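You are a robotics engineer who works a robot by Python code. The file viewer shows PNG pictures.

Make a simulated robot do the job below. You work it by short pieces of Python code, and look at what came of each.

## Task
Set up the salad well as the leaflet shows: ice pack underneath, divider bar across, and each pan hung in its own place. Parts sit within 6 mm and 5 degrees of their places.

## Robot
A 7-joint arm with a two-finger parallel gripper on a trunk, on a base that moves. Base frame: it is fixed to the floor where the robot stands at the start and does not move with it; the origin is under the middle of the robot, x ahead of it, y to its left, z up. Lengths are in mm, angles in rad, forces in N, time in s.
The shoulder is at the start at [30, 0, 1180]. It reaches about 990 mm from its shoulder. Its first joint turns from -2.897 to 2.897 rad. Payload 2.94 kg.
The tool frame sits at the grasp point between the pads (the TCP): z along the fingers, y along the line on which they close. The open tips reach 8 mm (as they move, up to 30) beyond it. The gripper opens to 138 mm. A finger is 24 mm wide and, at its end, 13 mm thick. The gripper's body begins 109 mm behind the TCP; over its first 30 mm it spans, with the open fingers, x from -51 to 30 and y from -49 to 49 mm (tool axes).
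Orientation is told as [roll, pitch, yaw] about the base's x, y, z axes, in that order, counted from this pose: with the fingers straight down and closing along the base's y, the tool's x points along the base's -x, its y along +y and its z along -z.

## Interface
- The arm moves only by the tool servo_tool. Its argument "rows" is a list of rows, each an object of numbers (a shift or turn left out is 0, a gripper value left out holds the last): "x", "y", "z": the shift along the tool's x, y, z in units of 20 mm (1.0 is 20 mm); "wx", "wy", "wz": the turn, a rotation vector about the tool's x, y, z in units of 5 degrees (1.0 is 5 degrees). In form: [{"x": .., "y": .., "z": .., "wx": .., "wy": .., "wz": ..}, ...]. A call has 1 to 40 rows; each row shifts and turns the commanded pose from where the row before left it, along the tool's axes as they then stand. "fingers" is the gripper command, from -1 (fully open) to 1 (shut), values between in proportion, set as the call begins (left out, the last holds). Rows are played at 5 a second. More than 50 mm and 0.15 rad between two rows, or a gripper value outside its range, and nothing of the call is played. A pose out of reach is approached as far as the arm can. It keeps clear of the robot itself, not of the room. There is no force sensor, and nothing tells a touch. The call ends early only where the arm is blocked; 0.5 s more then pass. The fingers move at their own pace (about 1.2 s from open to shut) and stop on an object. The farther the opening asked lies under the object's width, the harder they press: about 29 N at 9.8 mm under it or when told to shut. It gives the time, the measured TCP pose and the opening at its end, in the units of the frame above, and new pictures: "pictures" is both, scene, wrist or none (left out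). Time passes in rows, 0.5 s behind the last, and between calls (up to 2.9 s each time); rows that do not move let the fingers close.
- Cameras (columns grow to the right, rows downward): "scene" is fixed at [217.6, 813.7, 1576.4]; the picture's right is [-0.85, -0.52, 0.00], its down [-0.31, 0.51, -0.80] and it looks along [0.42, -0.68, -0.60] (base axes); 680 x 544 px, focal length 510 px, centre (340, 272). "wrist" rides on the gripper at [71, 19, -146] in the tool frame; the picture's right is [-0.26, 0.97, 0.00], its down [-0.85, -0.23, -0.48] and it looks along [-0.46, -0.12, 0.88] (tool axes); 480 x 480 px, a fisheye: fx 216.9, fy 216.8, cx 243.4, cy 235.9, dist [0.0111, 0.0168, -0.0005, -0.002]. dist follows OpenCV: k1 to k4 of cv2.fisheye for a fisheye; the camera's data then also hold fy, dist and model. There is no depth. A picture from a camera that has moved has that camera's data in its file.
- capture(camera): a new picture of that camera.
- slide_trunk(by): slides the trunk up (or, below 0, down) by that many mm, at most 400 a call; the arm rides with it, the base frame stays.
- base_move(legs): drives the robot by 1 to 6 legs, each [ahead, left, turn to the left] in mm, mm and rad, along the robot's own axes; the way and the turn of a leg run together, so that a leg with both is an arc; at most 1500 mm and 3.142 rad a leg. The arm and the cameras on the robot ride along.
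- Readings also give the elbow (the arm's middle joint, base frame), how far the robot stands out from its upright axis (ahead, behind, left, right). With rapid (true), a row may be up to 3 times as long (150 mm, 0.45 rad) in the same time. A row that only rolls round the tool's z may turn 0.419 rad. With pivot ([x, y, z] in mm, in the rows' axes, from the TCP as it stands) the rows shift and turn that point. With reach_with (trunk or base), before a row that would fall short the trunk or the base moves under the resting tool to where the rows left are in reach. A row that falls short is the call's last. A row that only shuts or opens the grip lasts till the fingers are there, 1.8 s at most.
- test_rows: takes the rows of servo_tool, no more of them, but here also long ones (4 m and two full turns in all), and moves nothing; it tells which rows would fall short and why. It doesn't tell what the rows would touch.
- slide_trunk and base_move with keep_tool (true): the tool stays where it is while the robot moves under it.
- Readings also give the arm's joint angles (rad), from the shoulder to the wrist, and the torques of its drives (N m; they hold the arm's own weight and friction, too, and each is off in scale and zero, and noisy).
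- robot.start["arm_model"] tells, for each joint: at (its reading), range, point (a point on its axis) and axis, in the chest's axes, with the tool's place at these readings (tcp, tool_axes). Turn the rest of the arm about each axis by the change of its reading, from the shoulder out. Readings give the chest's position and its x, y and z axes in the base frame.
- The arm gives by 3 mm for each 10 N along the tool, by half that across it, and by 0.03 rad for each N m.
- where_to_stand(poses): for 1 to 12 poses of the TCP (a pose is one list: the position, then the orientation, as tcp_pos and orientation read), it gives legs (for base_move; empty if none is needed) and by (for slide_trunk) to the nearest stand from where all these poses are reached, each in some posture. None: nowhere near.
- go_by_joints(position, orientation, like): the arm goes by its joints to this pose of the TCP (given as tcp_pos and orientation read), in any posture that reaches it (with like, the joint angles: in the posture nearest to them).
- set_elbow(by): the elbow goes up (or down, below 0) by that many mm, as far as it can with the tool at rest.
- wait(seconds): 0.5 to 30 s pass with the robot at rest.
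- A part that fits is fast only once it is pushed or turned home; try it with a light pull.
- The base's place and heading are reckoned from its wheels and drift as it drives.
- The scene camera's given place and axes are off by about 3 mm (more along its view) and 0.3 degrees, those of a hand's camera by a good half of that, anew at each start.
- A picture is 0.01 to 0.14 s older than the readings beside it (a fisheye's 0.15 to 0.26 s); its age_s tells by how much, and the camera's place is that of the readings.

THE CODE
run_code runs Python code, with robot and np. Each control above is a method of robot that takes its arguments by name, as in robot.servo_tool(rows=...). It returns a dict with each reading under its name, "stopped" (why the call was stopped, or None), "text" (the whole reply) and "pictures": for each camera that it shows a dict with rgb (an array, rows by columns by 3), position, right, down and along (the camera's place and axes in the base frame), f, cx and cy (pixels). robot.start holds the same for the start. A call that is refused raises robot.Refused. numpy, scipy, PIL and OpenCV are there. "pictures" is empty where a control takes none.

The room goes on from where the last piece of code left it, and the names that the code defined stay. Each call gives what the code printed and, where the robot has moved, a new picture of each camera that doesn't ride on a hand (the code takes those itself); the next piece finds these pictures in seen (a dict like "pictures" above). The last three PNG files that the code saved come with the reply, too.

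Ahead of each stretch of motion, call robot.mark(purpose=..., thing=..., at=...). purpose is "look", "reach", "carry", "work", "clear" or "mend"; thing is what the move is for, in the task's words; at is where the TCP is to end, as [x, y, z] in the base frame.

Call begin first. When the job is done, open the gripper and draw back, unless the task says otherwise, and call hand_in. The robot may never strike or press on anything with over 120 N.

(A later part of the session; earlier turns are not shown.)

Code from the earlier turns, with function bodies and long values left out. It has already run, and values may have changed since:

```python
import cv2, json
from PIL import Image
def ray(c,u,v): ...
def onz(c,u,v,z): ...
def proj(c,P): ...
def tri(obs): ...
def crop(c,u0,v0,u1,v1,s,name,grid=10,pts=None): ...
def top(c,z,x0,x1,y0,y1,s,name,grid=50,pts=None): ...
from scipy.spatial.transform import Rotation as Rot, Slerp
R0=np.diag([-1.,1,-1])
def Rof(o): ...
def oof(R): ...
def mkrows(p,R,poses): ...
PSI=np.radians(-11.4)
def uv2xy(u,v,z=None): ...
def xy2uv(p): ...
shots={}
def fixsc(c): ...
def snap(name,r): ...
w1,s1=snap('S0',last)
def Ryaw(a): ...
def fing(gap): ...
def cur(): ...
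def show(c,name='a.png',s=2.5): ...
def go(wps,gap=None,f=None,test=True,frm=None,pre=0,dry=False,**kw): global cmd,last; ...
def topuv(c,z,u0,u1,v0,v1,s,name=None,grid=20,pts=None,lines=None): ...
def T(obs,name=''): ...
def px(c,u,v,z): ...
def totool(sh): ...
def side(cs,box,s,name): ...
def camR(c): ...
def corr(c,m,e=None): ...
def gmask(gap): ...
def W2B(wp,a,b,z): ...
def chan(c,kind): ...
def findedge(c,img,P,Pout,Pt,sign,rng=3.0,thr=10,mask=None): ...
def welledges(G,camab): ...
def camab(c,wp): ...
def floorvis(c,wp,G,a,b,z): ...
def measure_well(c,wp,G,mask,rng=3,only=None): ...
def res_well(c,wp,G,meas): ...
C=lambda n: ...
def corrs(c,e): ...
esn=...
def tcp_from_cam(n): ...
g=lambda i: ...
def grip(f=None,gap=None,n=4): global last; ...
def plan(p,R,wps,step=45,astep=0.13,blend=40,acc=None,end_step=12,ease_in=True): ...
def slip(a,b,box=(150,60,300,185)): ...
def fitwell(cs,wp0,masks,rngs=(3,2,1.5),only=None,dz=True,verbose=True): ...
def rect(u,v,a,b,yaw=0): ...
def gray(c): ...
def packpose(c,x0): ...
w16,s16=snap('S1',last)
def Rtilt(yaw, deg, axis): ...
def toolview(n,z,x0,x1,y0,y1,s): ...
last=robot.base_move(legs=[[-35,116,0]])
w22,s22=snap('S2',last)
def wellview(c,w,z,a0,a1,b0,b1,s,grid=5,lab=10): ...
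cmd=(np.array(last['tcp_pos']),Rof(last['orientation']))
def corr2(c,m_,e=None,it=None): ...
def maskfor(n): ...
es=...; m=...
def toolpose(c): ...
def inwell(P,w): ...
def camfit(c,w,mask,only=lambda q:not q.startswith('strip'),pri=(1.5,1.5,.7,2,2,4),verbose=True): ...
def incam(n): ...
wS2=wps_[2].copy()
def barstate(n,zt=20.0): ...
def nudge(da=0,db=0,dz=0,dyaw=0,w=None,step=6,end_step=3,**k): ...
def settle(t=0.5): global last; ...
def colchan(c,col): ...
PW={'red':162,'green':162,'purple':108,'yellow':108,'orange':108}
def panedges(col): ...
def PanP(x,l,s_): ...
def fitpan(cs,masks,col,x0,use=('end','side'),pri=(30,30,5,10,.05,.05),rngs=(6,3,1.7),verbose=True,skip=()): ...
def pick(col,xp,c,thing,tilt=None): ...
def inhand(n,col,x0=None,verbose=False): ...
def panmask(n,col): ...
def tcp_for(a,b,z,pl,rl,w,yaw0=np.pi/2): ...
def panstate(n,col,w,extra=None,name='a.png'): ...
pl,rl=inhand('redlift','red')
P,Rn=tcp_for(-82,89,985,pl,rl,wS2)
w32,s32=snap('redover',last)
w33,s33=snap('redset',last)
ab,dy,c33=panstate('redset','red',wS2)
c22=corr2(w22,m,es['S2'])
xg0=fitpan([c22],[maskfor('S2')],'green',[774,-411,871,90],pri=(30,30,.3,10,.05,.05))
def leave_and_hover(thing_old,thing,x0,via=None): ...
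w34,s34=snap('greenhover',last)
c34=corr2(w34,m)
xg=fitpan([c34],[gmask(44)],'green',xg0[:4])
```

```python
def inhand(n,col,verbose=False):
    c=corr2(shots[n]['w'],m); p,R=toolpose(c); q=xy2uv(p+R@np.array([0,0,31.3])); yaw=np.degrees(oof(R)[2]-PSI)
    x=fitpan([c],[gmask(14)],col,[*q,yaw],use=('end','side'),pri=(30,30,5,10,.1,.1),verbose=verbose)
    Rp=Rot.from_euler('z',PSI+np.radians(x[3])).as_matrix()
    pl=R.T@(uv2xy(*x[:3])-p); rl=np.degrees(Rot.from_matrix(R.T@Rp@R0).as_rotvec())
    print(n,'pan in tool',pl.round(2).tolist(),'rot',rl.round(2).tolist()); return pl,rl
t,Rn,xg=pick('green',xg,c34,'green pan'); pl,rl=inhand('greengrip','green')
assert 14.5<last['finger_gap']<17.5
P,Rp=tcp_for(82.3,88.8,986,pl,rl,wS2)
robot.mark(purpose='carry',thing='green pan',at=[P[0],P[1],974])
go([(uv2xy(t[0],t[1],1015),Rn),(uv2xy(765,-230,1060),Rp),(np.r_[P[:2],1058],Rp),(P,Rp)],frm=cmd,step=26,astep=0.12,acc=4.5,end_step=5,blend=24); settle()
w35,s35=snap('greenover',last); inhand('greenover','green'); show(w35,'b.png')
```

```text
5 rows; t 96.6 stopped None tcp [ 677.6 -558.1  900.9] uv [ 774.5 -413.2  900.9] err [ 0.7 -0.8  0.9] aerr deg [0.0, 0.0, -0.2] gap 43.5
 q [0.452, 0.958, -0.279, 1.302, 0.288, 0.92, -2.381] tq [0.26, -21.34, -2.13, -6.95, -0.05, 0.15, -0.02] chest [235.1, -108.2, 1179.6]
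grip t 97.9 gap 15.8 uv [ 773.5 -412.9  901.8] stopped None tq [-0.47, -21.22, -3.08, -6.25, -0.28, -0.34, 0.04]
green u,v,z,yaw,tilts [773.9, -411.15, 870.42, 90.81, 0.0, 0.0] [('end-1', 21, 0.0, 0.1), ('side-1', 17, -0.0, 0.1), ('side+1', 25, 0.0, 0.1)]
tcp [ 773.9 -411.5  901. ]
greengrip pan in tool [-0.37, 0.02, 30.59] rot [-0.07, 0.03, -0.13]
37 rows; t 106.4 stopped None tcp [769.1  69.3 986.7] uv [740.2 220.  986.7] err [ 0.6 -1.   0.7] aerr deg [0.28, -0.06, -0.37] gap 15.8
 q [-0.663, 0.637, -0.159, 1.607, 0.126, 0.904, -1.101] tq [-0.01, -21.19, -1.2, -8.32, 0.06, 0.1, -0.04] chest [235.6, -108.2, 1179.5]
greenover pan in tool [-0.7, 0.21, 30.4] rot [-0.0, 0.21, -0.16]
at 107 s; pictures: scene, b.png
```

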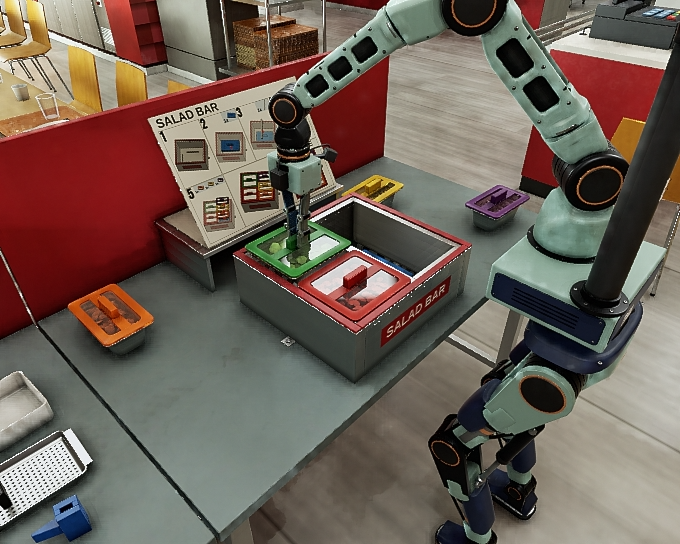

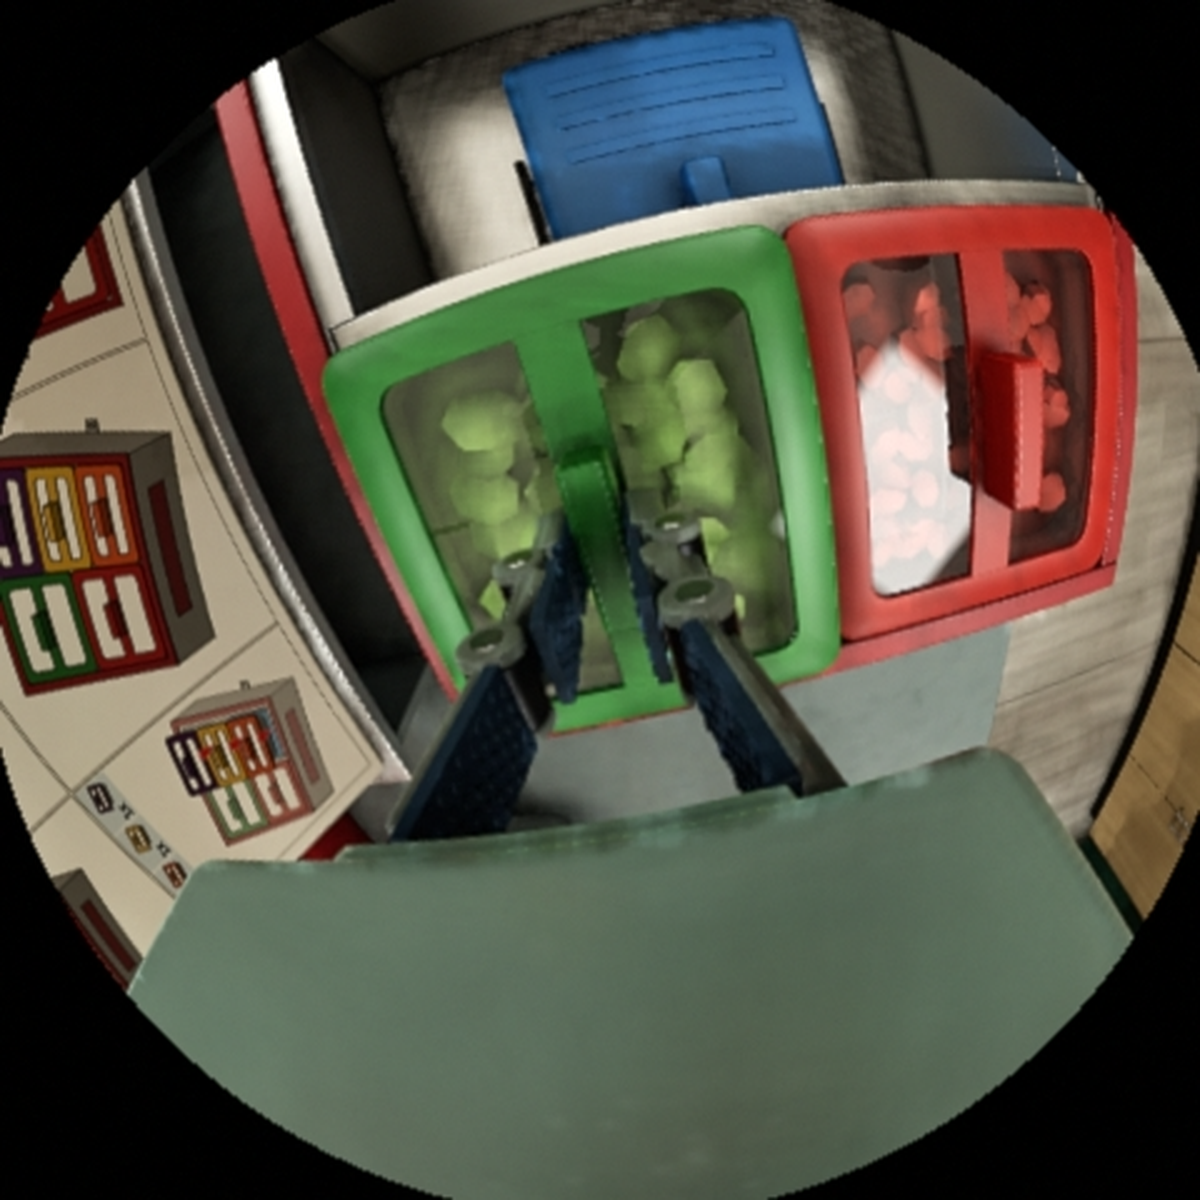

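```python
placed={'red':(-82.3,88.5)}
def placedmask(c,w,k):
    for col,(a,b) in placed.items():
        Wd=PW[col]/2+4; t=np.linspace(-1,1,25); o=np.r_[np.c_[92*t,Wd+0*t],np.c_[92+0*t,-Wd*t],np.c_[-92*t,-Wd+0*t],np.c_[-92+0*t,Wd*t]]
        cv2.fillPoly(k,[np.int32(proj(c,W2B(w,a+o[:,1],b+o[:,0],942.)))],0)
    return k
def panstate(n,col,w,name='a.png',held=True,span=(115,125)):
    c0=corr2(shots[n]['w'],m); k=placedmask(c0,w,panmask(n,col))
    c=camfit(shots[n]['w'],w,k,only=lambda q:not q.startswith('strip')); p,R=toolpose(c)
    # the held pan keeps its pose in the hand
    pc=p+R@PL; ab=inwell(pc,w); dy=np.degrees(oof(R)[2]-PSI-w[2]*1e-3)-90-RL[2]
    x=fitpan([c],[gmask(14)],col,[*xy2uv(pc),90+dy+np.degrees(w[2]*1e-3)],use=('end','side'),pri=(30,30,1,10,.2,.2),rngs=(2.5,1.5))
    print('held pan by hand pose',ab.round(2).tolist(),'yaw %.2f'%dy,'| by outline',inwell(uv2xy(*x[:3]),w).round(2).tolist(),'yaw %.2f'%(x[3]-90-np.degrees(w[2]*1e-3)))
    for cl,(a,b) in placed.items():
        try:
            q=xy2uv(W2B(w,np.array(a),np.array(b),np.array(942.5)))
            y=fitpan([c],[panmask(n,col)],cl,[*q,90+np.degrees(w[2]*1e-3)],use=('wend','wside'),pri=(30,30,.3,10,.05,.05),rngs=(3,1.5),verbose=False)
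            print('  ',cl,inwell(uv2xy(*y[:3]),w).round(2).tolist(),'yaw %.2f'%(y[3]-90-np.degrees(w[2]*1e-3)))
        except Exception as ex: print('  ',cl,'not seen')
    Image.fromarray(wellview(c,w,940,ab[0]-span[0],ab[0]+span[0],ab[1]-span[1],ab[1]+span[1],4.5,grid=10,lab=20)).save(name)
    return ab,dy,c
PL,RL=pl,rl
ab,dy,c35=panstate('greenover','green',wS2)
```

```text
e [-0.9  1.5 -0.4  0.1  0.3  0.8] [('redout0-1', 10, -0.0), ('ledge0+1', 9, 0.1), ('redin0+1', 9, 0.1), ('redout0+1', 19, -0.1), ('redout1+1', 12, 0.0)]
green u,v,z,yaw,tilts [739.82, 222.38, 956.55, 89.31, -0.0, -0.02] [('end-1', 21, 0.0, 0.2), ('side-1', 17, 0.0, 0.1), ('side+1', 25, 0.0, 0.1)]
held pan by hand pose [82.88, 89.63, 956.38] yaw -0.15 | by outline [82.68, 89.95, 956.55] yaw -0.11
   red [-81.82, 88.57, 943.16] yaw -0.17
at 107 s; pictures: a.png
```

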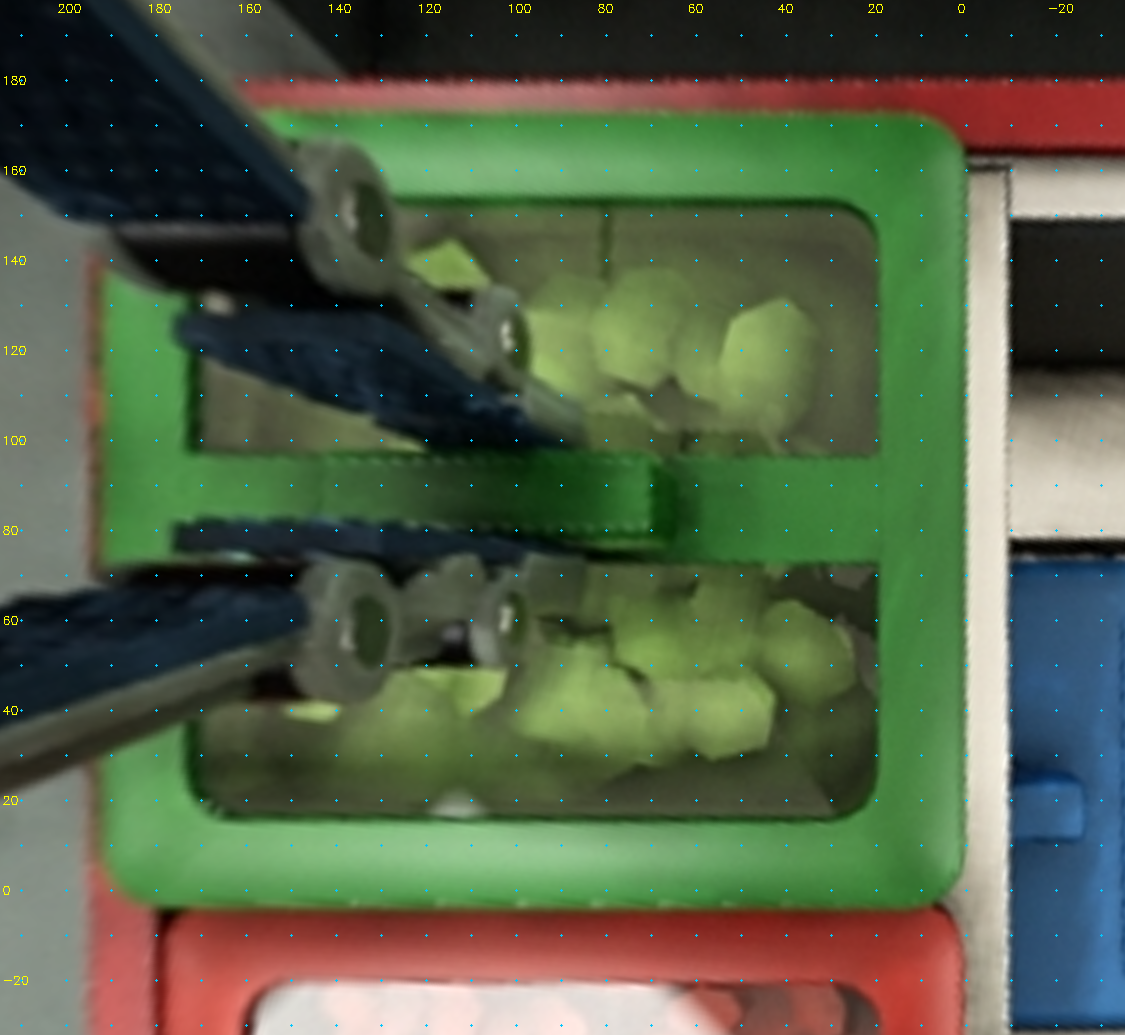

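```python
nudge(82.3-ab[0],88.6-ab[1],941-ab[2],-dy,step=4,end_step=2.5); settle()
w36,s36=snap('greenset',last); ab,dy,c36=panstate('greenset','green',wS2); print(last['joint torques'])
crop(s36,225,200,400,320,7,'b.png')
```

```text
5 rows; t 108.0 stopped None tcp [768.4  68.  973.1] uv [739.8 218.5 973.1] err [ 0.7 -1.5  2.5] aerr deg [0.17, -0.04, -0.52] gap 15.8
 q [-0.661, 0.656, -0.154, 1.62, 0.126, 0.873, -1.101] tq [-0.16, -19.71, -1.18, -7.81, 0.08, -0.03, -0.01] chest [235.3, -108.1, 1179.5]
e [-1.3  0.7 -0.6 -0.2  0.4  2. ] [('redout0-1', 9, -0.1), ('ledge0+1', 8, 0.0), ('redin0+1', 8, -0.1), ('redout0+1', 19, -0.1), ('redout1+1', 14, 0.0)]
green u,v,z,yaw,tilts [739.01, 220.86, 943.56, 89.31, -0.01, 0.02] [('end-1', 21, 0.0, 0.1), ('side-1', 17, -0.0, 0.1), ('side+1', 25, -0.1, 0.2)]
held pan by hand pose [82.34, 87.99, 942.16] yaw -0.14 | by outline [81.88, 88.43, 943.56] yaw -0.12
   red [-81.65, 88.43, 943.25] yaw -0.13
[0.18, -19.81, -0.97, -7.46, 0.16, -0.11, -0.06]
at 109 s; pictures: scene, a.png, b.png
```

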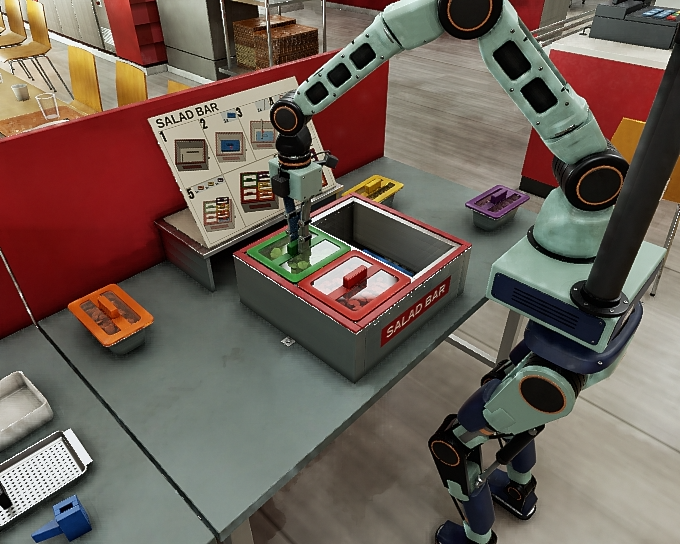

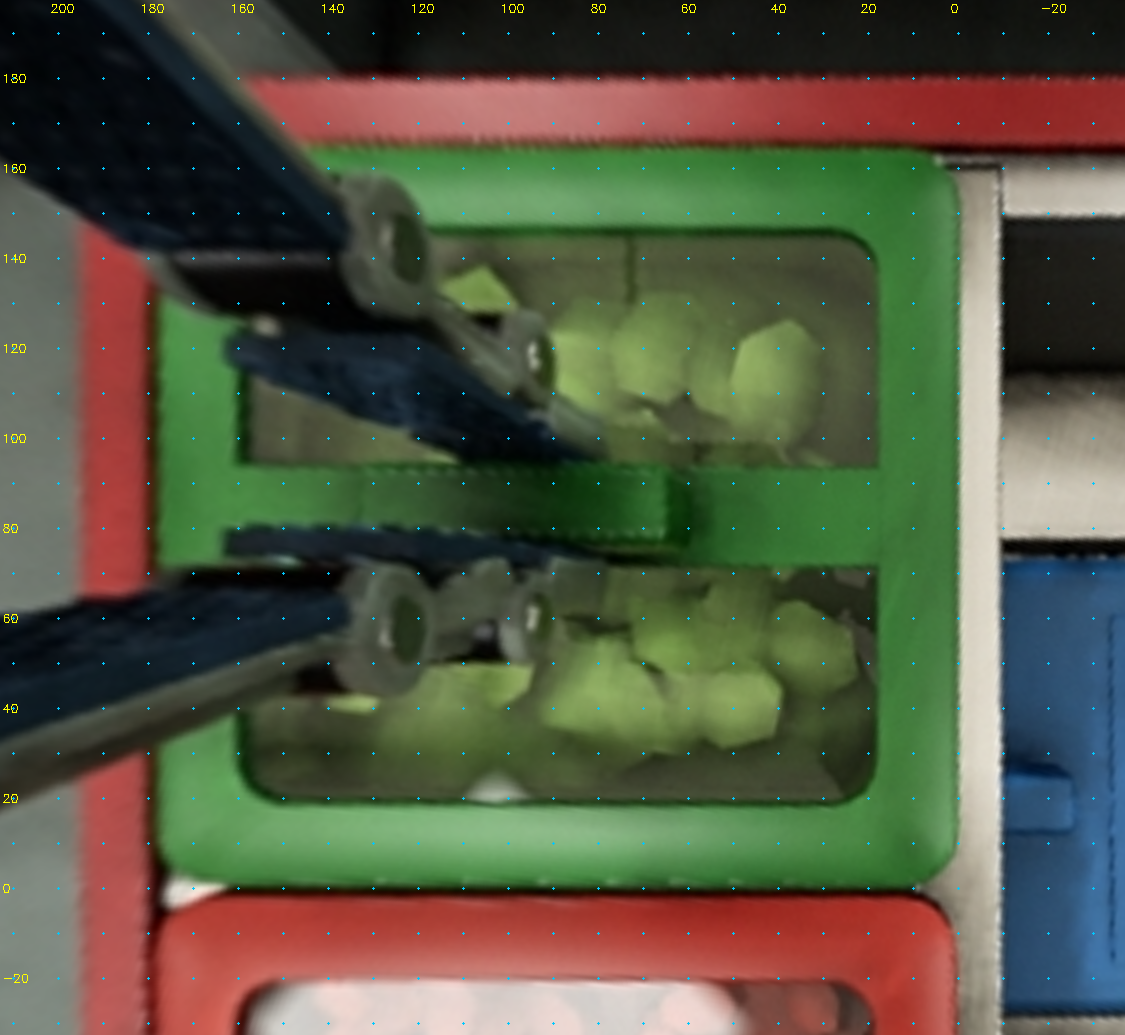

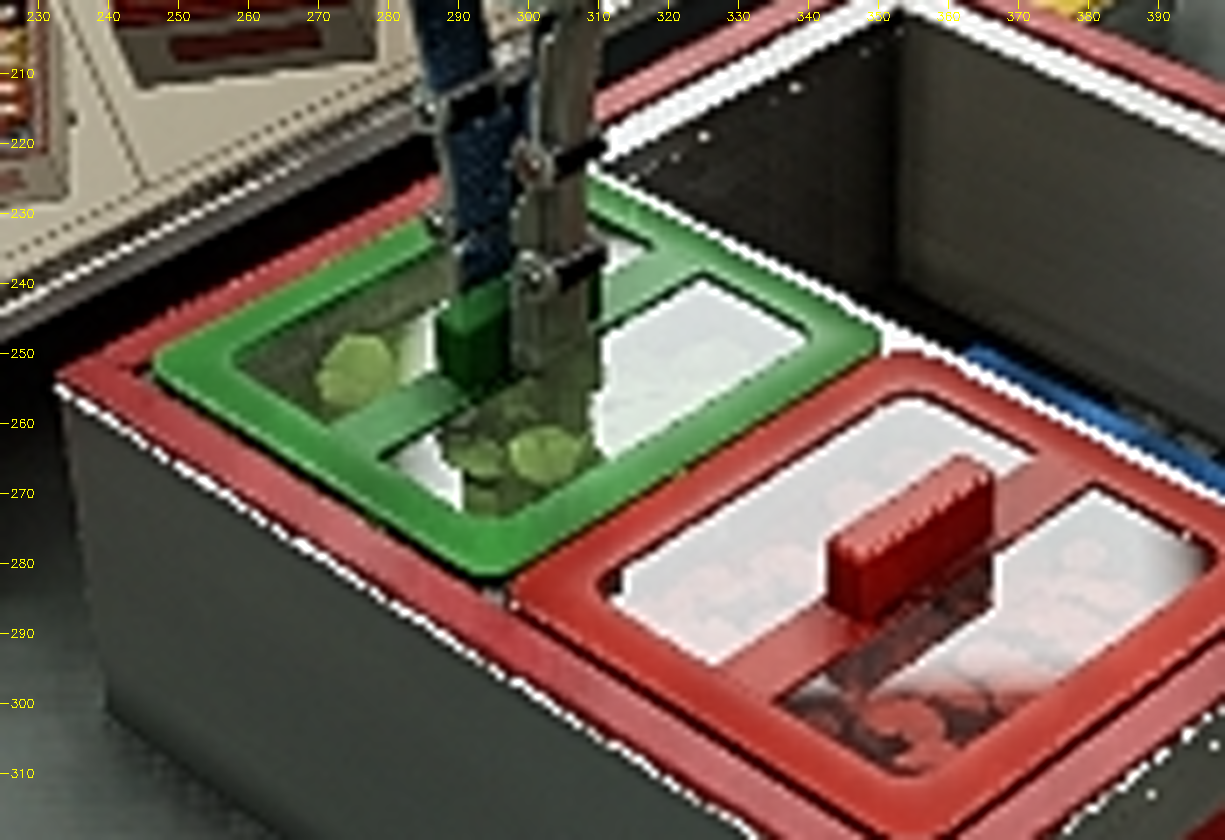

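```python
placed['green']=(82.0,88.4)
xp0=fitpan([c34],[gmask(44)],'purple',[586,-400,871,85.7],pri=(30,30,.3,10,.05,.05))
xp0[1]+=1.5
leave_and_hover('green pan','purple pan',xp0)
w37,s37=snap('purplehover',last); c37=corr2(w37,m); show(w37)
xp=fitpan([c37],[gmask(44)],'purple',xp0[:4]); print(xy2uv(toolpose(c37)[0]))
```

```text
purple u,v,z,yaw,tilts [585.47, -405.04, 870.95, 85.75, 0.01, 0.01] [('end-1', 21, 0.2, 0.1), ('side-1', 25, -0.3, 0.3), ('end+1', 21, 0.2, 0.1), ('side+1', 25, -0.3, 0.1)]
grip t 109.5 gap 43.7 uv [739.2 217.2 972. ] stopped None tq [-0.17, -18.71, -1.29, -6.7, -0.01, 0.1, -0.03]
21 rows; t 114.1 stopped None tcp [ 493.6 -512.5  942.4] uv [ 585.2 -404.8  942.4] err [-0.6 -1.2  2.4] aerr deg [0.11, -0.03, -0.21] gap 43.7
 q [0.534, 0.581, -0.387, 1.93, 0.333, 0.693, -2.62] tq [0.1, -15.73, -2.15, -5.67, 0.03, -0.02, -0.05] chest [235.1, -108.3, 1179.6]
purple u,v,z,yaw,tilts [584.33, -404.04, 869.02, 85.74, 0.0, 0.0] [('end-1', 21, 0.0, 0.1), ('side-1', 15, -0.0, 0.1), ('end+1', 17, 0.0, 0.0), ('side+1', 13, -0.0, 0.1)]
[ 584.7 -405.2  941.2]
at 115 s; pictures: scene, a.png
```

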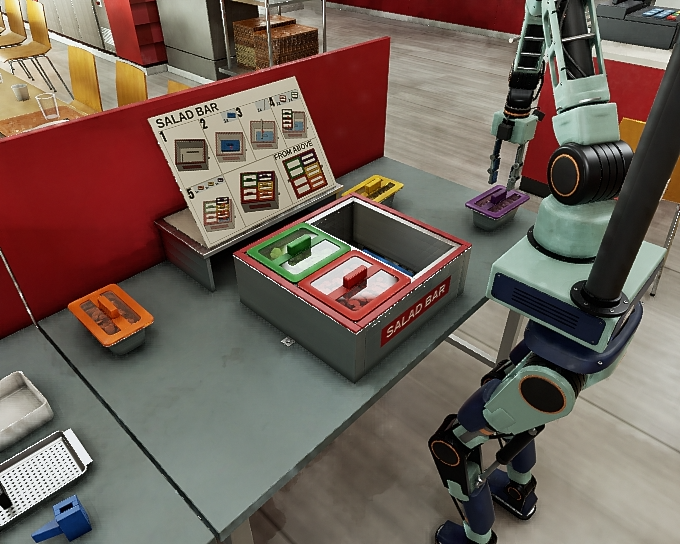

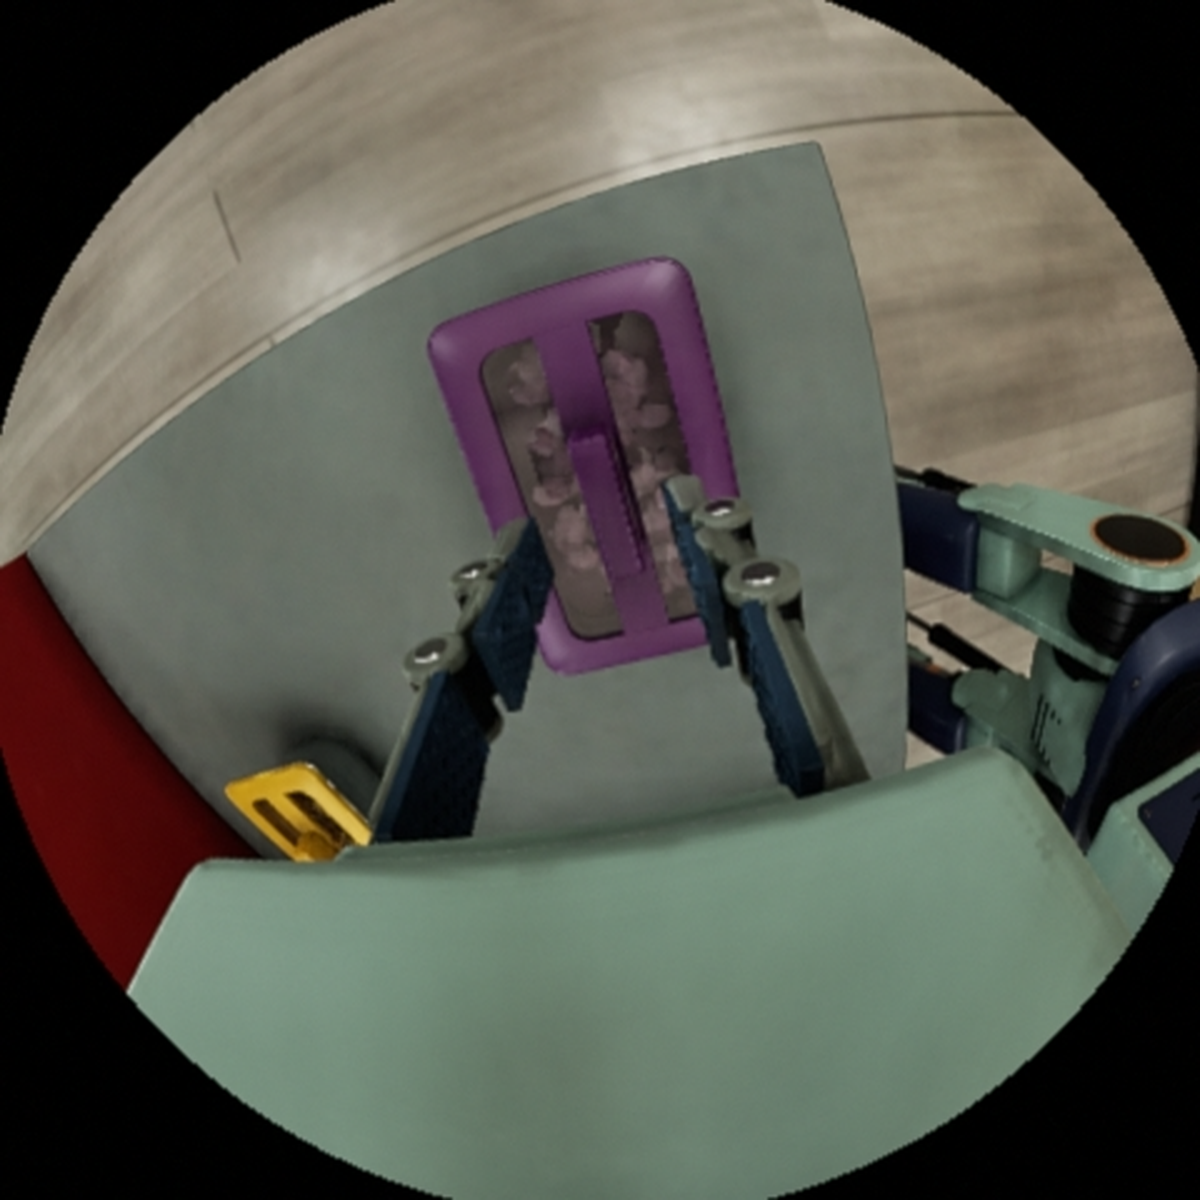

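```python
xp[2]=870.3
t,Rn,xp=pick('purple',xp,c37,'purple pan'); PL,RL=inhand('purplegrip','purple')
assert 14.5<last['finger_gap']<17.5
P,Rp=tcp_for(109.5,-89.5,986,PL,RL,wS2)
robot.mark(purpose='carry',thing='purple pan',at=[P[0],P[1],974])
go([(uv2xy(t[0],t[1],990),Rn),(uv2xy(650,-240,1060),Rp),(np.r_[P[:2],1058],Rp),(P,Rp)],frm=cmd,step=26,astep=0.12,acc=4.5,end_step=5,blend=24); settle()
w38,s38=snap('purpleover',last); show(w38,'b.png')
ab,dy,c38=panstate('purpleover','purple',wS2,span=(90,125))
```

```text
5 rows; t 115.8 stopped None tcp [ 493.1 -511.7  901. ] uv [ 584.5 -404.1  901. ] err [-0.9 -1.6  0.1] aerr deg [0.11, -0.03, -0.2] gap 43.7
 q [0.553, 0.665, -0.36, 1.937, 0.391, 0.609, -2.665] tq [0.2, -16.83, -2.22, -4.83, 0.04, -0.01, -0.09] chest [234.4, -109.2, 1180.2]
grip t 117.4 gap 15.6 uv [ 584.3 -404.1  901. ] stopped None tq [-0.11, -16.45, -2.22, -5.28, 0.09, 0.12, -0.04]
purple u,v,z,yaw,tilts [585.86, -404.65, 869.24, 85.61, 0.0, -0.0] [('end-1', 21, -0.0, 0.1), ('side-1', 14, -0.0, 0.1), ('side+1', 21, -0.0, 0.1)]
tcp [ 585.8 -404.8  900.9]
purplegrip pan in tool [-0.04, -0.02, 31.7] rot [0.01, 0.15, -0.15]
30 rows; t 123.9 stopped None tcp [ 757.4 -112.3  986.7] uv [764.7  39.6 986.7] err [-0.8 -2.9  0.7] aerr deg [0.47, 0.02, -0.18] gap 15.6
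 q [-0.358, 0.543, -0.195, 1.78, 0.147, 0.831, -1.468] tq [-0.33, -19.38, -1.73, -8.0, -0.04, 0.12, 0.0] chest [235.4, -108.2, 1180.2]
e [-0.1  1.2 -0.1  0.5 -0.1  0.8] [('ledge0-1', 12, 0.1), ('redin0-1', 11, -0.4), ('redout0-1', 21, 0.1), ('redout0+1', 7, -0.1), ('ledge1-1', 17, -0.5), ('redin1-1', 16, 0.3), ('redout1-1', 22, 0.1)]
purple u,v,z,yaw,tilts [765.9, 41.94, 954.66, 89.63, 0.0, -0.0] [('side+1', 21, 0.0, 0.1)]
held pan by hand pose [110.94, -90.21, 954.66] yaw -0.18 | by outline [110.57, -90.21, 954.66] yaw 0.21
   red [-81.88, 89.4, 942.5] yaw 0.01
   green [82.38, 88.62, 942.5] yaw 0.13
at 124 s; pictures: scene, b.png, a.png
```

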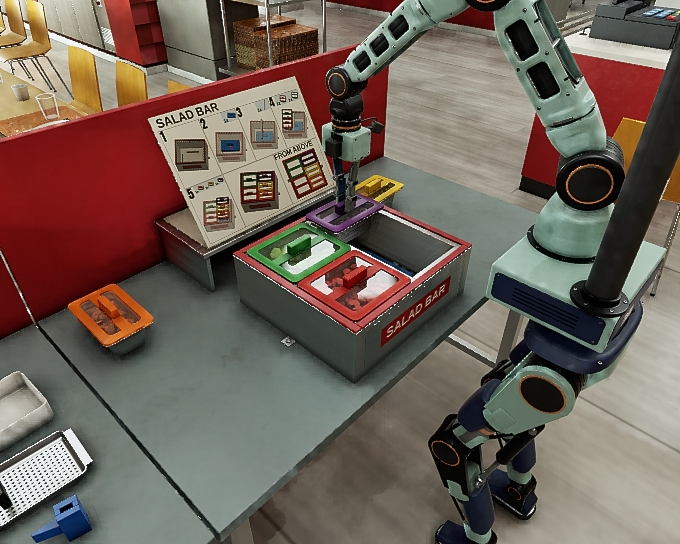

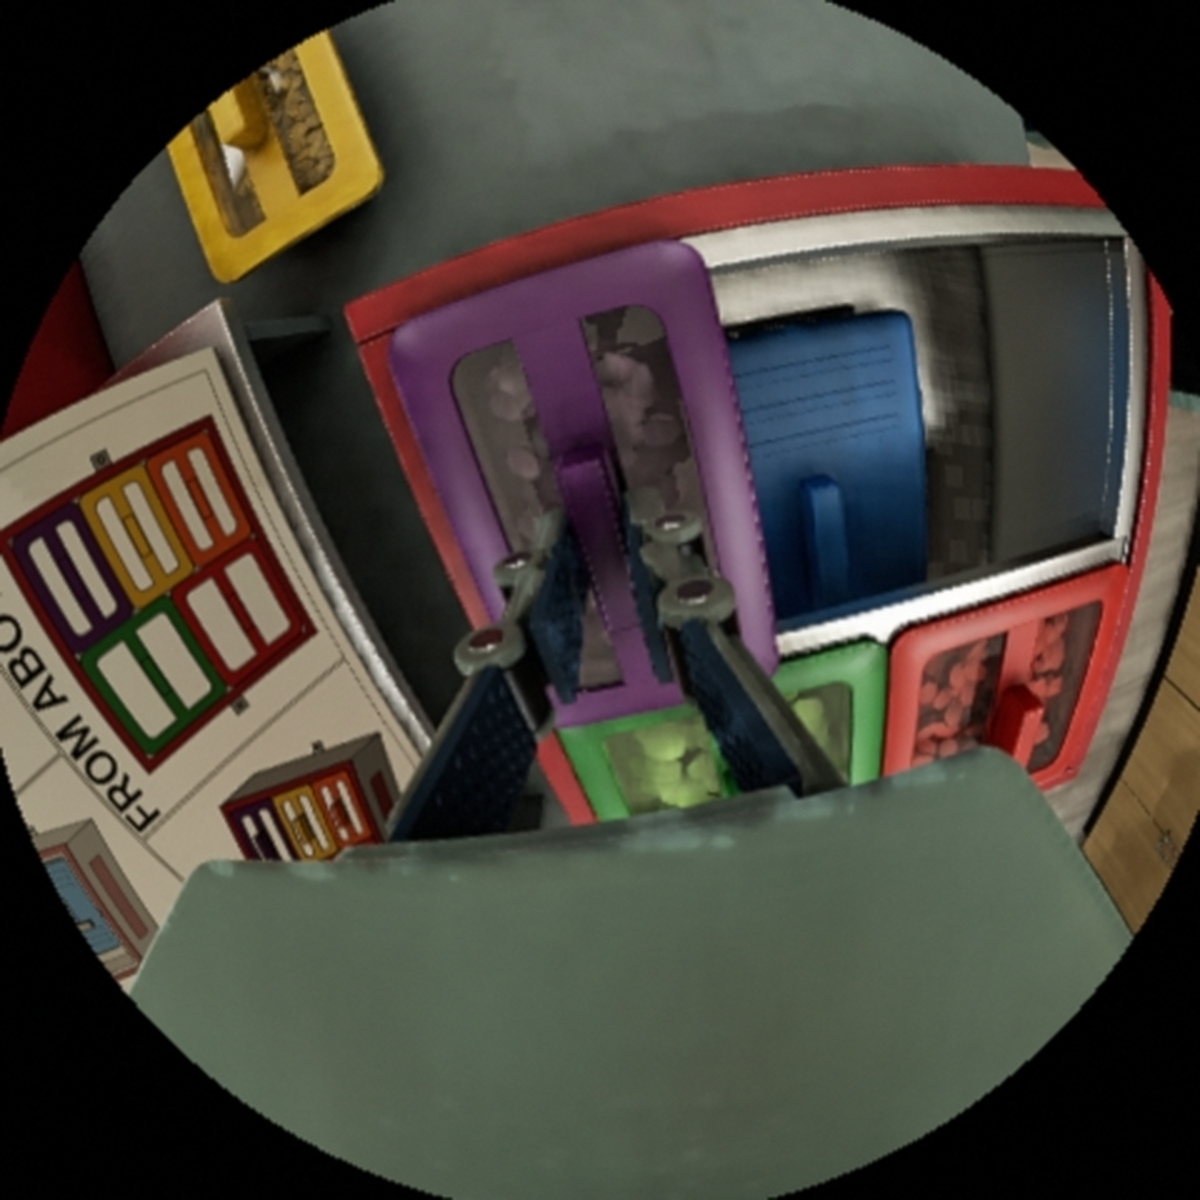

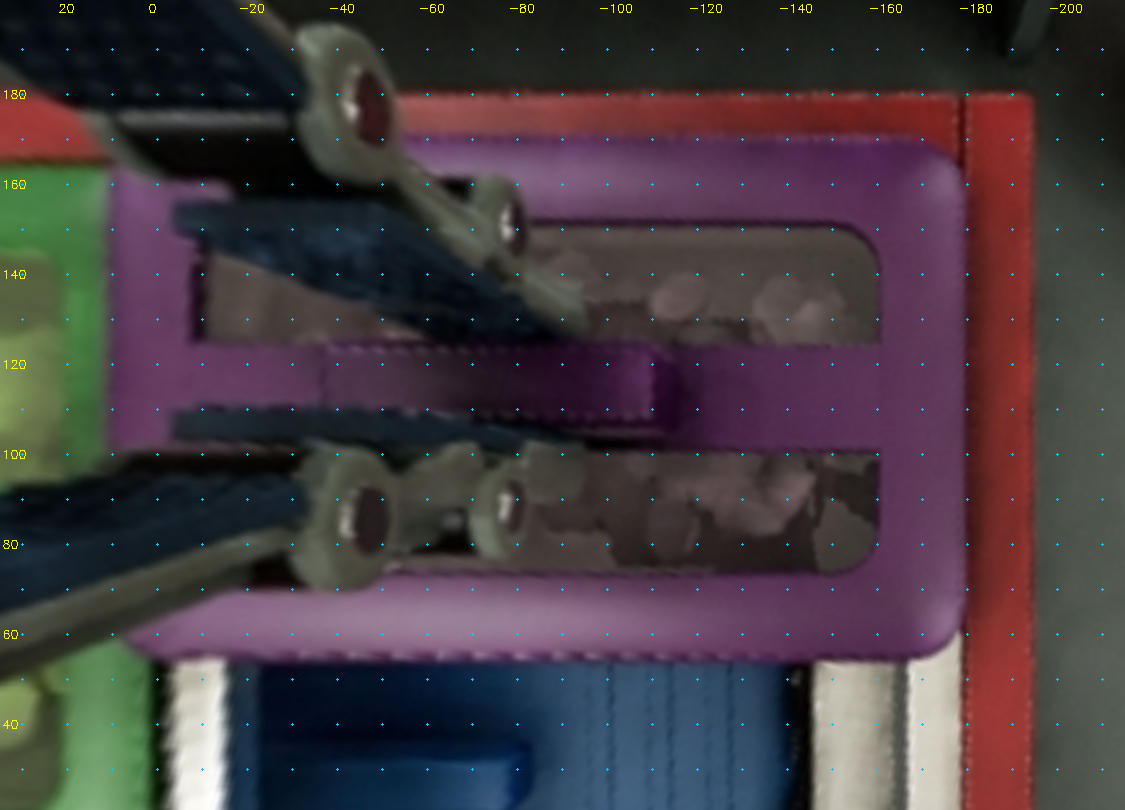

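```python
nudge(109.9-110.8,-89.3-ab[1],940.3-ab[2],0.05,step=4,end_step=2.5); settle()
w39,s39=snap('purpleset',last); ab,dy,c39=panstate('purpleset','purple',wS2,span=(90,125)); print(last['joint torques'])
crop(s39,270,170,440,290,7,'b.png')
```

```text
4 rows; t 125.6 stopped None tcp [ 757.9 -110.4  973.4] uv [764.8  41.6 973.4] err [ 0.4 -2.1  1.8] aerr deg [0.19, 0.08, -0.29] gap 15.6
 q [-0.386, 0.569, -0.227, 1.787, 0.173, 0.805, -1.485] tq [0.18, -18.85, -1.46, -6.96, 0.11, -0.05, -0.14] chest [235.4, -108.3, 1180.2]
e [-0.9  0.3  0.4  0.4  0.7  1. ] [('ledge0-1', 11, 0.1), ('redin0-1', 9, -0.4), ('redout0-1', 19, 0.1), ('redout0+1', 7, -0.1), ('ledge1-1', 16, -0.5), ('redin1-1', 15, 0.3), ('redout1-1', 21, 0.1)]
purple u,v,z,yaw,tilts [765.45, 43.14, 941.81, 89.46, -0.0, -0.0] [('end-1', 18, -0.0, 0.1), ('side+1', 21, 0.0, 0.2)]
held pan by hand pose [110.45, -89.62, 941.81] yaw -0.16 | by outline [110.11, -89.01, 941.81] yaw 0.04
   red [-81.96, 89.58, 942.48] yaw 0.05
   green [83.34, 87.71, 942.5] yaw -1.07
[0.44, -18.41, -1.27, -7.21, 0.12, -0.04, -0.13]
at 126 s; pictures: scene, a.png, b.png
```

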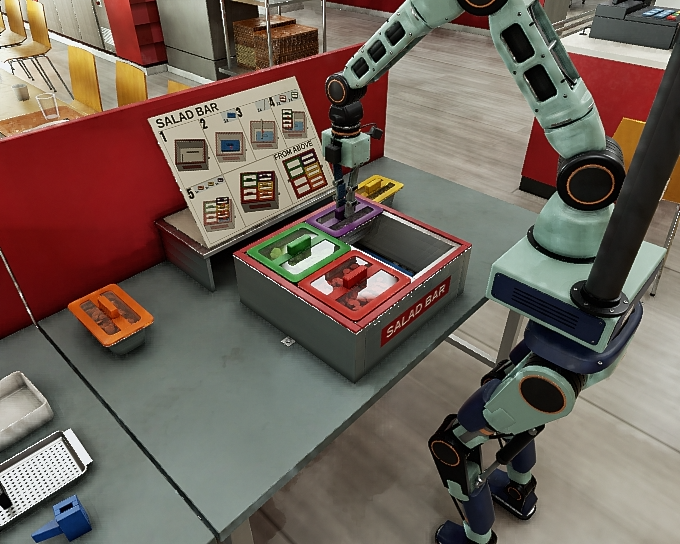

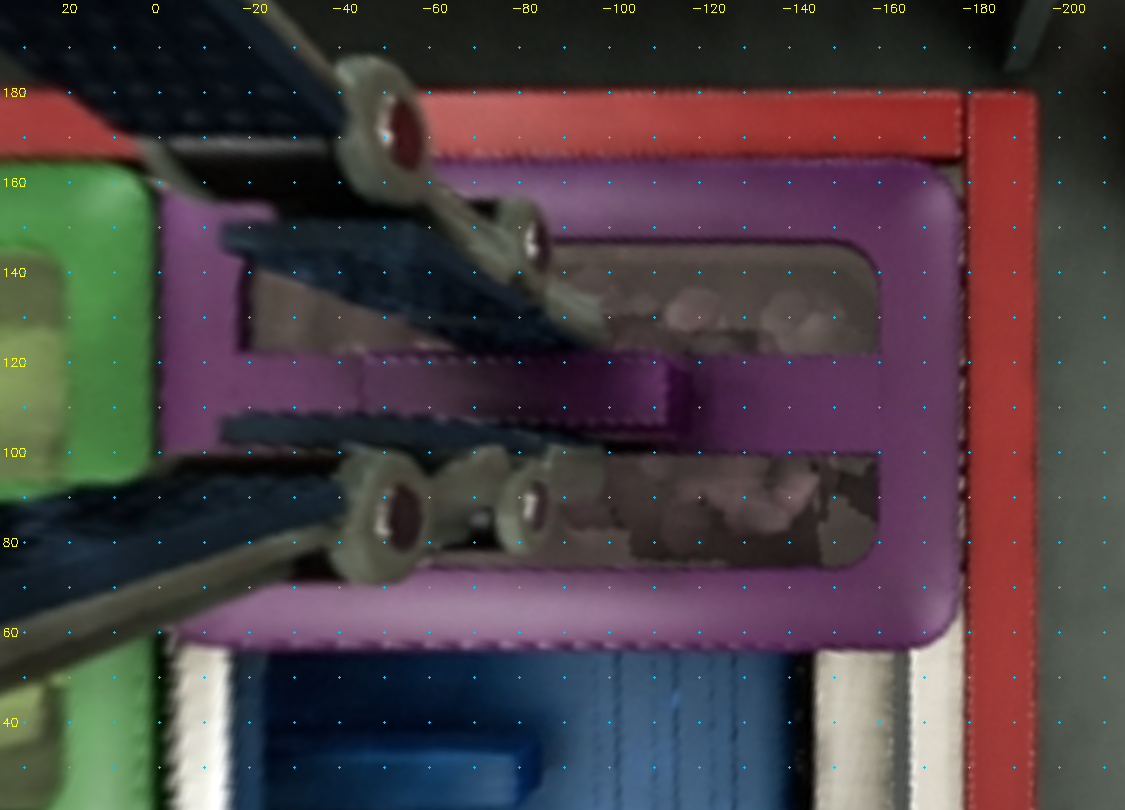

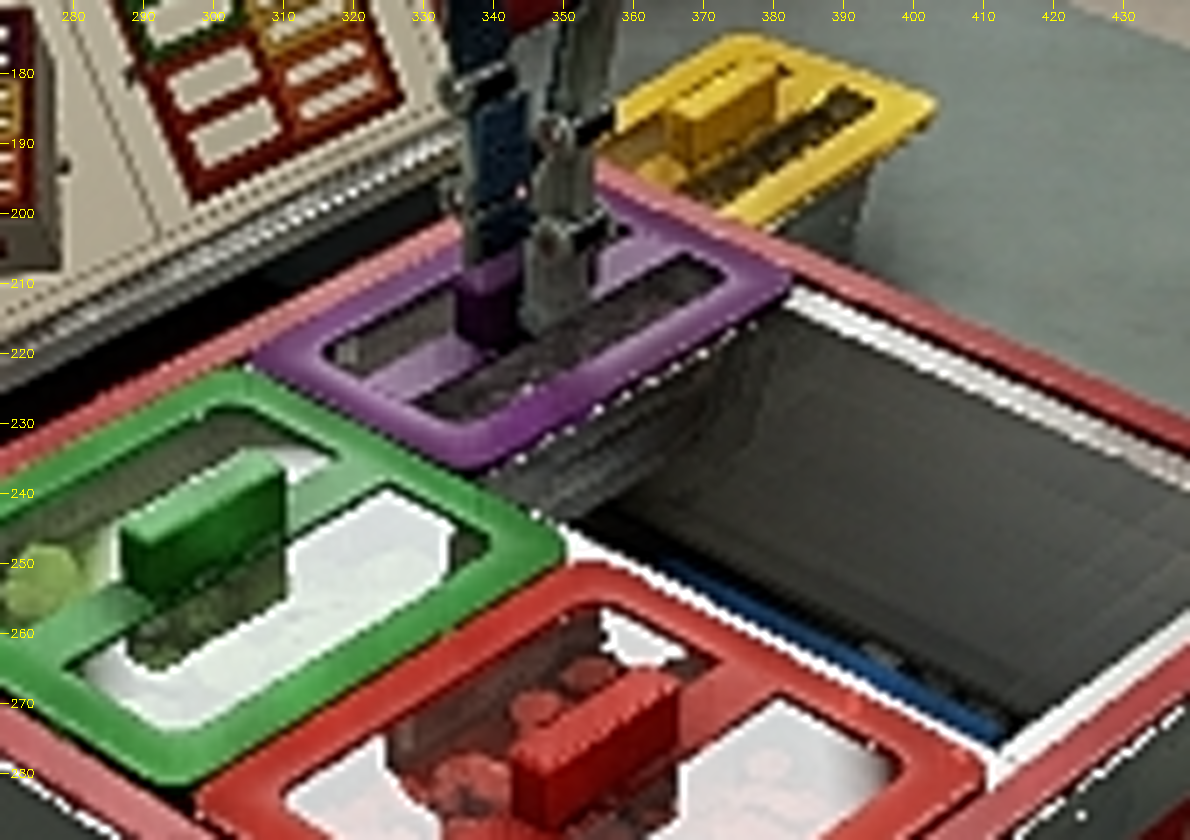

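```python
placed['purple']=(110.2,-89.2)
c16=corr2(w16,m,es['S1']); sS=corrs(s1,esn)
T([(c38,88,119.5),(c16,134.5,216.3),(sS,343,185.5)],'stand corner')
T([(c38,85,139),(c16,133,234.5),(sS,335.5,185)],'leaflet corner')
T([(c38,132,129.5),(c16,159.5,200.5)],'stand foot')
xy0=fitpan([c38,c16],[gmask(14),maskfor('S1')],'yellow',[882,-211,871,93.3],pri=(30,30,.3,10,.05,.05))
print([xy2uv(PanP(xy0,np.array([l]),np.array([s_])))[0] for l,s_ in((88,54),(88,-54))])
```

```text
stand corner [898.6 -98.  918.6] [[0.3, -0.5], [-1.1, 1.1], [0.3, 0.4]]
leaflet corner [907.9 -77.5 925.3] [[-0.2, 0.7], [-0.3, 0.0], [0.3, 0.2]]
stand foot [910.9 -82.7 800.3] [[-0.1, 0.0], [0.0, -0.0]]
yellow u,v,z,yaw,tilts [882.58, -210.03, 871.0, 92.98, -0.01, 0.02] [('side-1', 12, -0.6, 0.1), ('end+1', 19, -0.9, 0.1), ('side+1', 12, 0.2, 0.1), ('end-1', 21, -0.2, 0.2), ('side-1', 25, -0.2, 0.2), ('end+1', 21, 0.3, 0.1), ('side+1', 25, -0.5, 0.2)]
[array([ 824.1, -125. ,  871. ]), array([ 931.9, -119.3,  871. ])]
at 126 s; pictures: none, as the robot has not moved
```

```python
xy0[1]=-211.5
leave_and_hover('purple pan','yellow pan',xy0)
w40,s40=snap('yellowhover',last); c40=corr2(w40,m); show(w40)
xy=fitpan([c40],[gmask(44)],'yellow',xy0[:4]); print(xy2uv(toolpose(c40)[0]))
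```

```text
grip t 127.0 gap 43.6 uv [765.2  41.5 973.7] stopped None tq [-0.07, -17.01, -1.52, -6.3, -0.01, 0.08, -0.03]
13 rows; t 130.2 stopped None tcp [ 822.8 -384.5  940.8] uv [ 882.6 -214.3  940.8] err [-0.6 -2.7  0.8] aerr deg [-0.08, 0.24, 0.01] gap 43.6
 q [0.127, 0.925, -0.211, 1.222, 0.195, 1.018, -1.988] tq [0.26, -21.93, -1.64, -7.36, -0.11, 0.19, -0.07] chest [235.1, -108.2, 1180.6]
yellow u,v,z,yaw,tilts [884.62, -213.29, 870.22, 93.35, -0.0, 0.0] [('end-1', 21, 0.0, 0.0), ('side-1', 13, -0.1, 0.1), ('end+1', 18, 0.0, 0.0), ('side+1', 13, -0.0, 0.0)]
[ 883.4 -215.5  940.3]
at 131 s; pictures: scene, a.png
```

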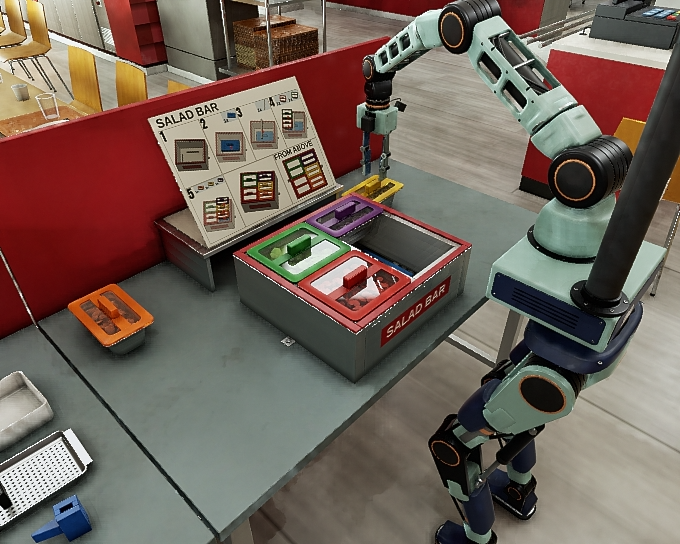

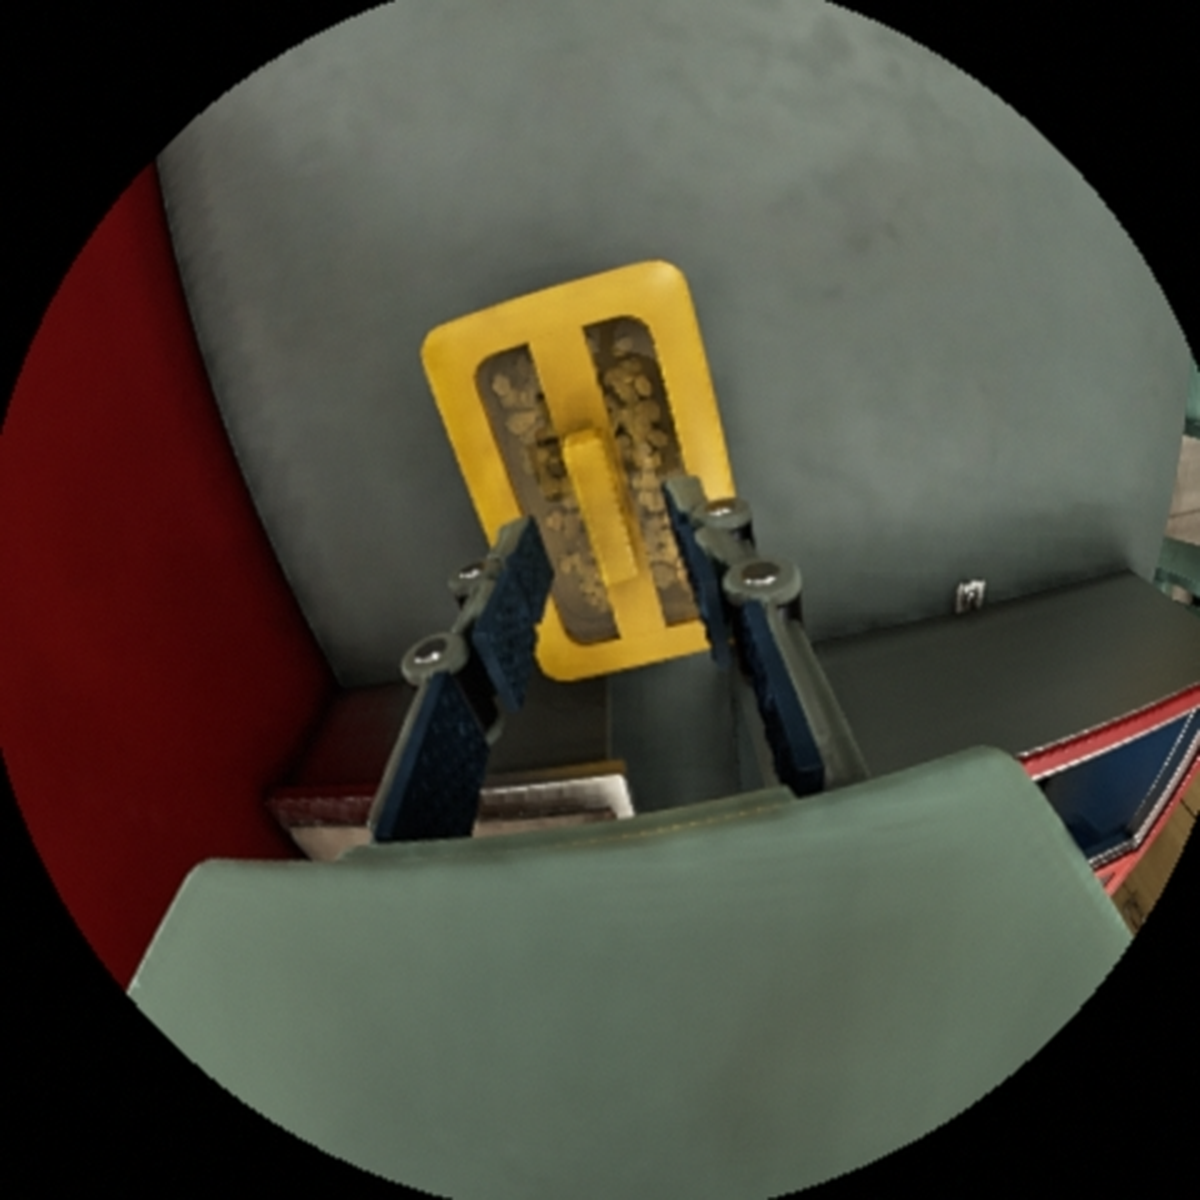

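```python
t,Rn,xy=pick('yellow',xy,c40,'yellow pan'); PL,RL=inhand('yellowgrip','yellow')
assert 14.5<last['finger_gap']<17.5
P,Rp=tcp_for(0,-89.0,986,PL,RL,wS2)
robot.mark(purpose='carry',thing='yellow pan',at=[P[0],P[1],974])
go([(uv2xy(t[0],t[1],1030),Rn),(uv2xy(810,-170,1085),Rp),(np.r_[P[:2],1082],Rp),(P,Rp)],frm=cmd,step=26,astep=0.12,acc=4.5,end_step=5,blend=26); settle()
w41,s41=snap('yellowover',last); show(w41,'b.png')
ab,dy,c41=panstate('yellowover','yellow',wS2,span=(110,125))
```

```text
5 rows; t 131.9 stopped None tcp [ 823.1 -381.5  903.3] uv [ 882.3 -211.3  903.3] err [-1.9 -1.7  1.5] aerr deg [-0.08, 0.24, -0.36] gap 43.6
 q [0.131, 0.986, -0.195, 1.223, 0.197, 0.955, -1.983] tq [-0.09, -22.78, -1.68, -6.74, -0.01, -0.01, -0.04] chest [235.2, -108.2, 1180.6]
grip t 133.3 gap 16.0 uv [ 882.4 -211.3  903.4] stopped None tq [-0.09, -22.35, -2.03, -6.69, -0.12, 0.18, 0.0]
yellow u,v,z,yaw,tilts [883.77, -212.48, 869.39, 93.42, 0.0, -0.0] [('end-1', 21, -0.0, 0.1), ('side-1', 14, 0.0, 0.1), ('side+1', 21, 0.0, 0.1)]
tcp [ 883.9 -212.1  900.9]
yellowgrip pan in tool [0.3, 0.06, 31.47] rot [0.22, -0.1, -0.3]
28 rows; t 139.4 stopped None tcp [649.2 -86.6 987.4] uv [653.5  43.4 987.4] err [-2.1 -0.7  1.4] aerr deg [0.02, 0.35, -0.14] gap 16.0
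 q [-0.38, 0.314, -0.117, 2.157, 0.061, 0.679, -1.335] tq [-0.46, -14.95, -0.48, -6.86, -0.12, -0.04, -0.01] chest [235.4, -108.2, 1180.7]
e [-0.8  0.1  1.1  0.5  0.5  0.3] [('ledge0-1', 12, -0.0), ('redin0-1', 12, -0.5), ('redout0-1', 20, 0.3), ('redout0+1', 16, -0.1), ('ledge1-1', 7, -0.6), ('redin1-1', 7, 0.3), ('redout1-1', 26, 0.1)]
yellow u,v,z,yaw,tilts [654.41, 44.36, 955.03, 89.36, 0.0, -0.02] [('end-1', 21, -0.0, 0.1), ('side-1', 14, 0.0, 0.1), ('side+1', 21, -0.0, 0.1)]
held pan by hand pose [-0.92, -88.72, 955.13] yaw -0.13 | by outline [-0.93, -88.91, 955.03] yaw -0.06
   red [-81.9, 88.9, 942.5] yaw -0.45
   green [82.0, 88.4, 942.5] yaw 0.00
   purple [110.18, -89.99, 942.52] yaw -0.14
at 140 s; pictures: scene, b.png, a.png
```

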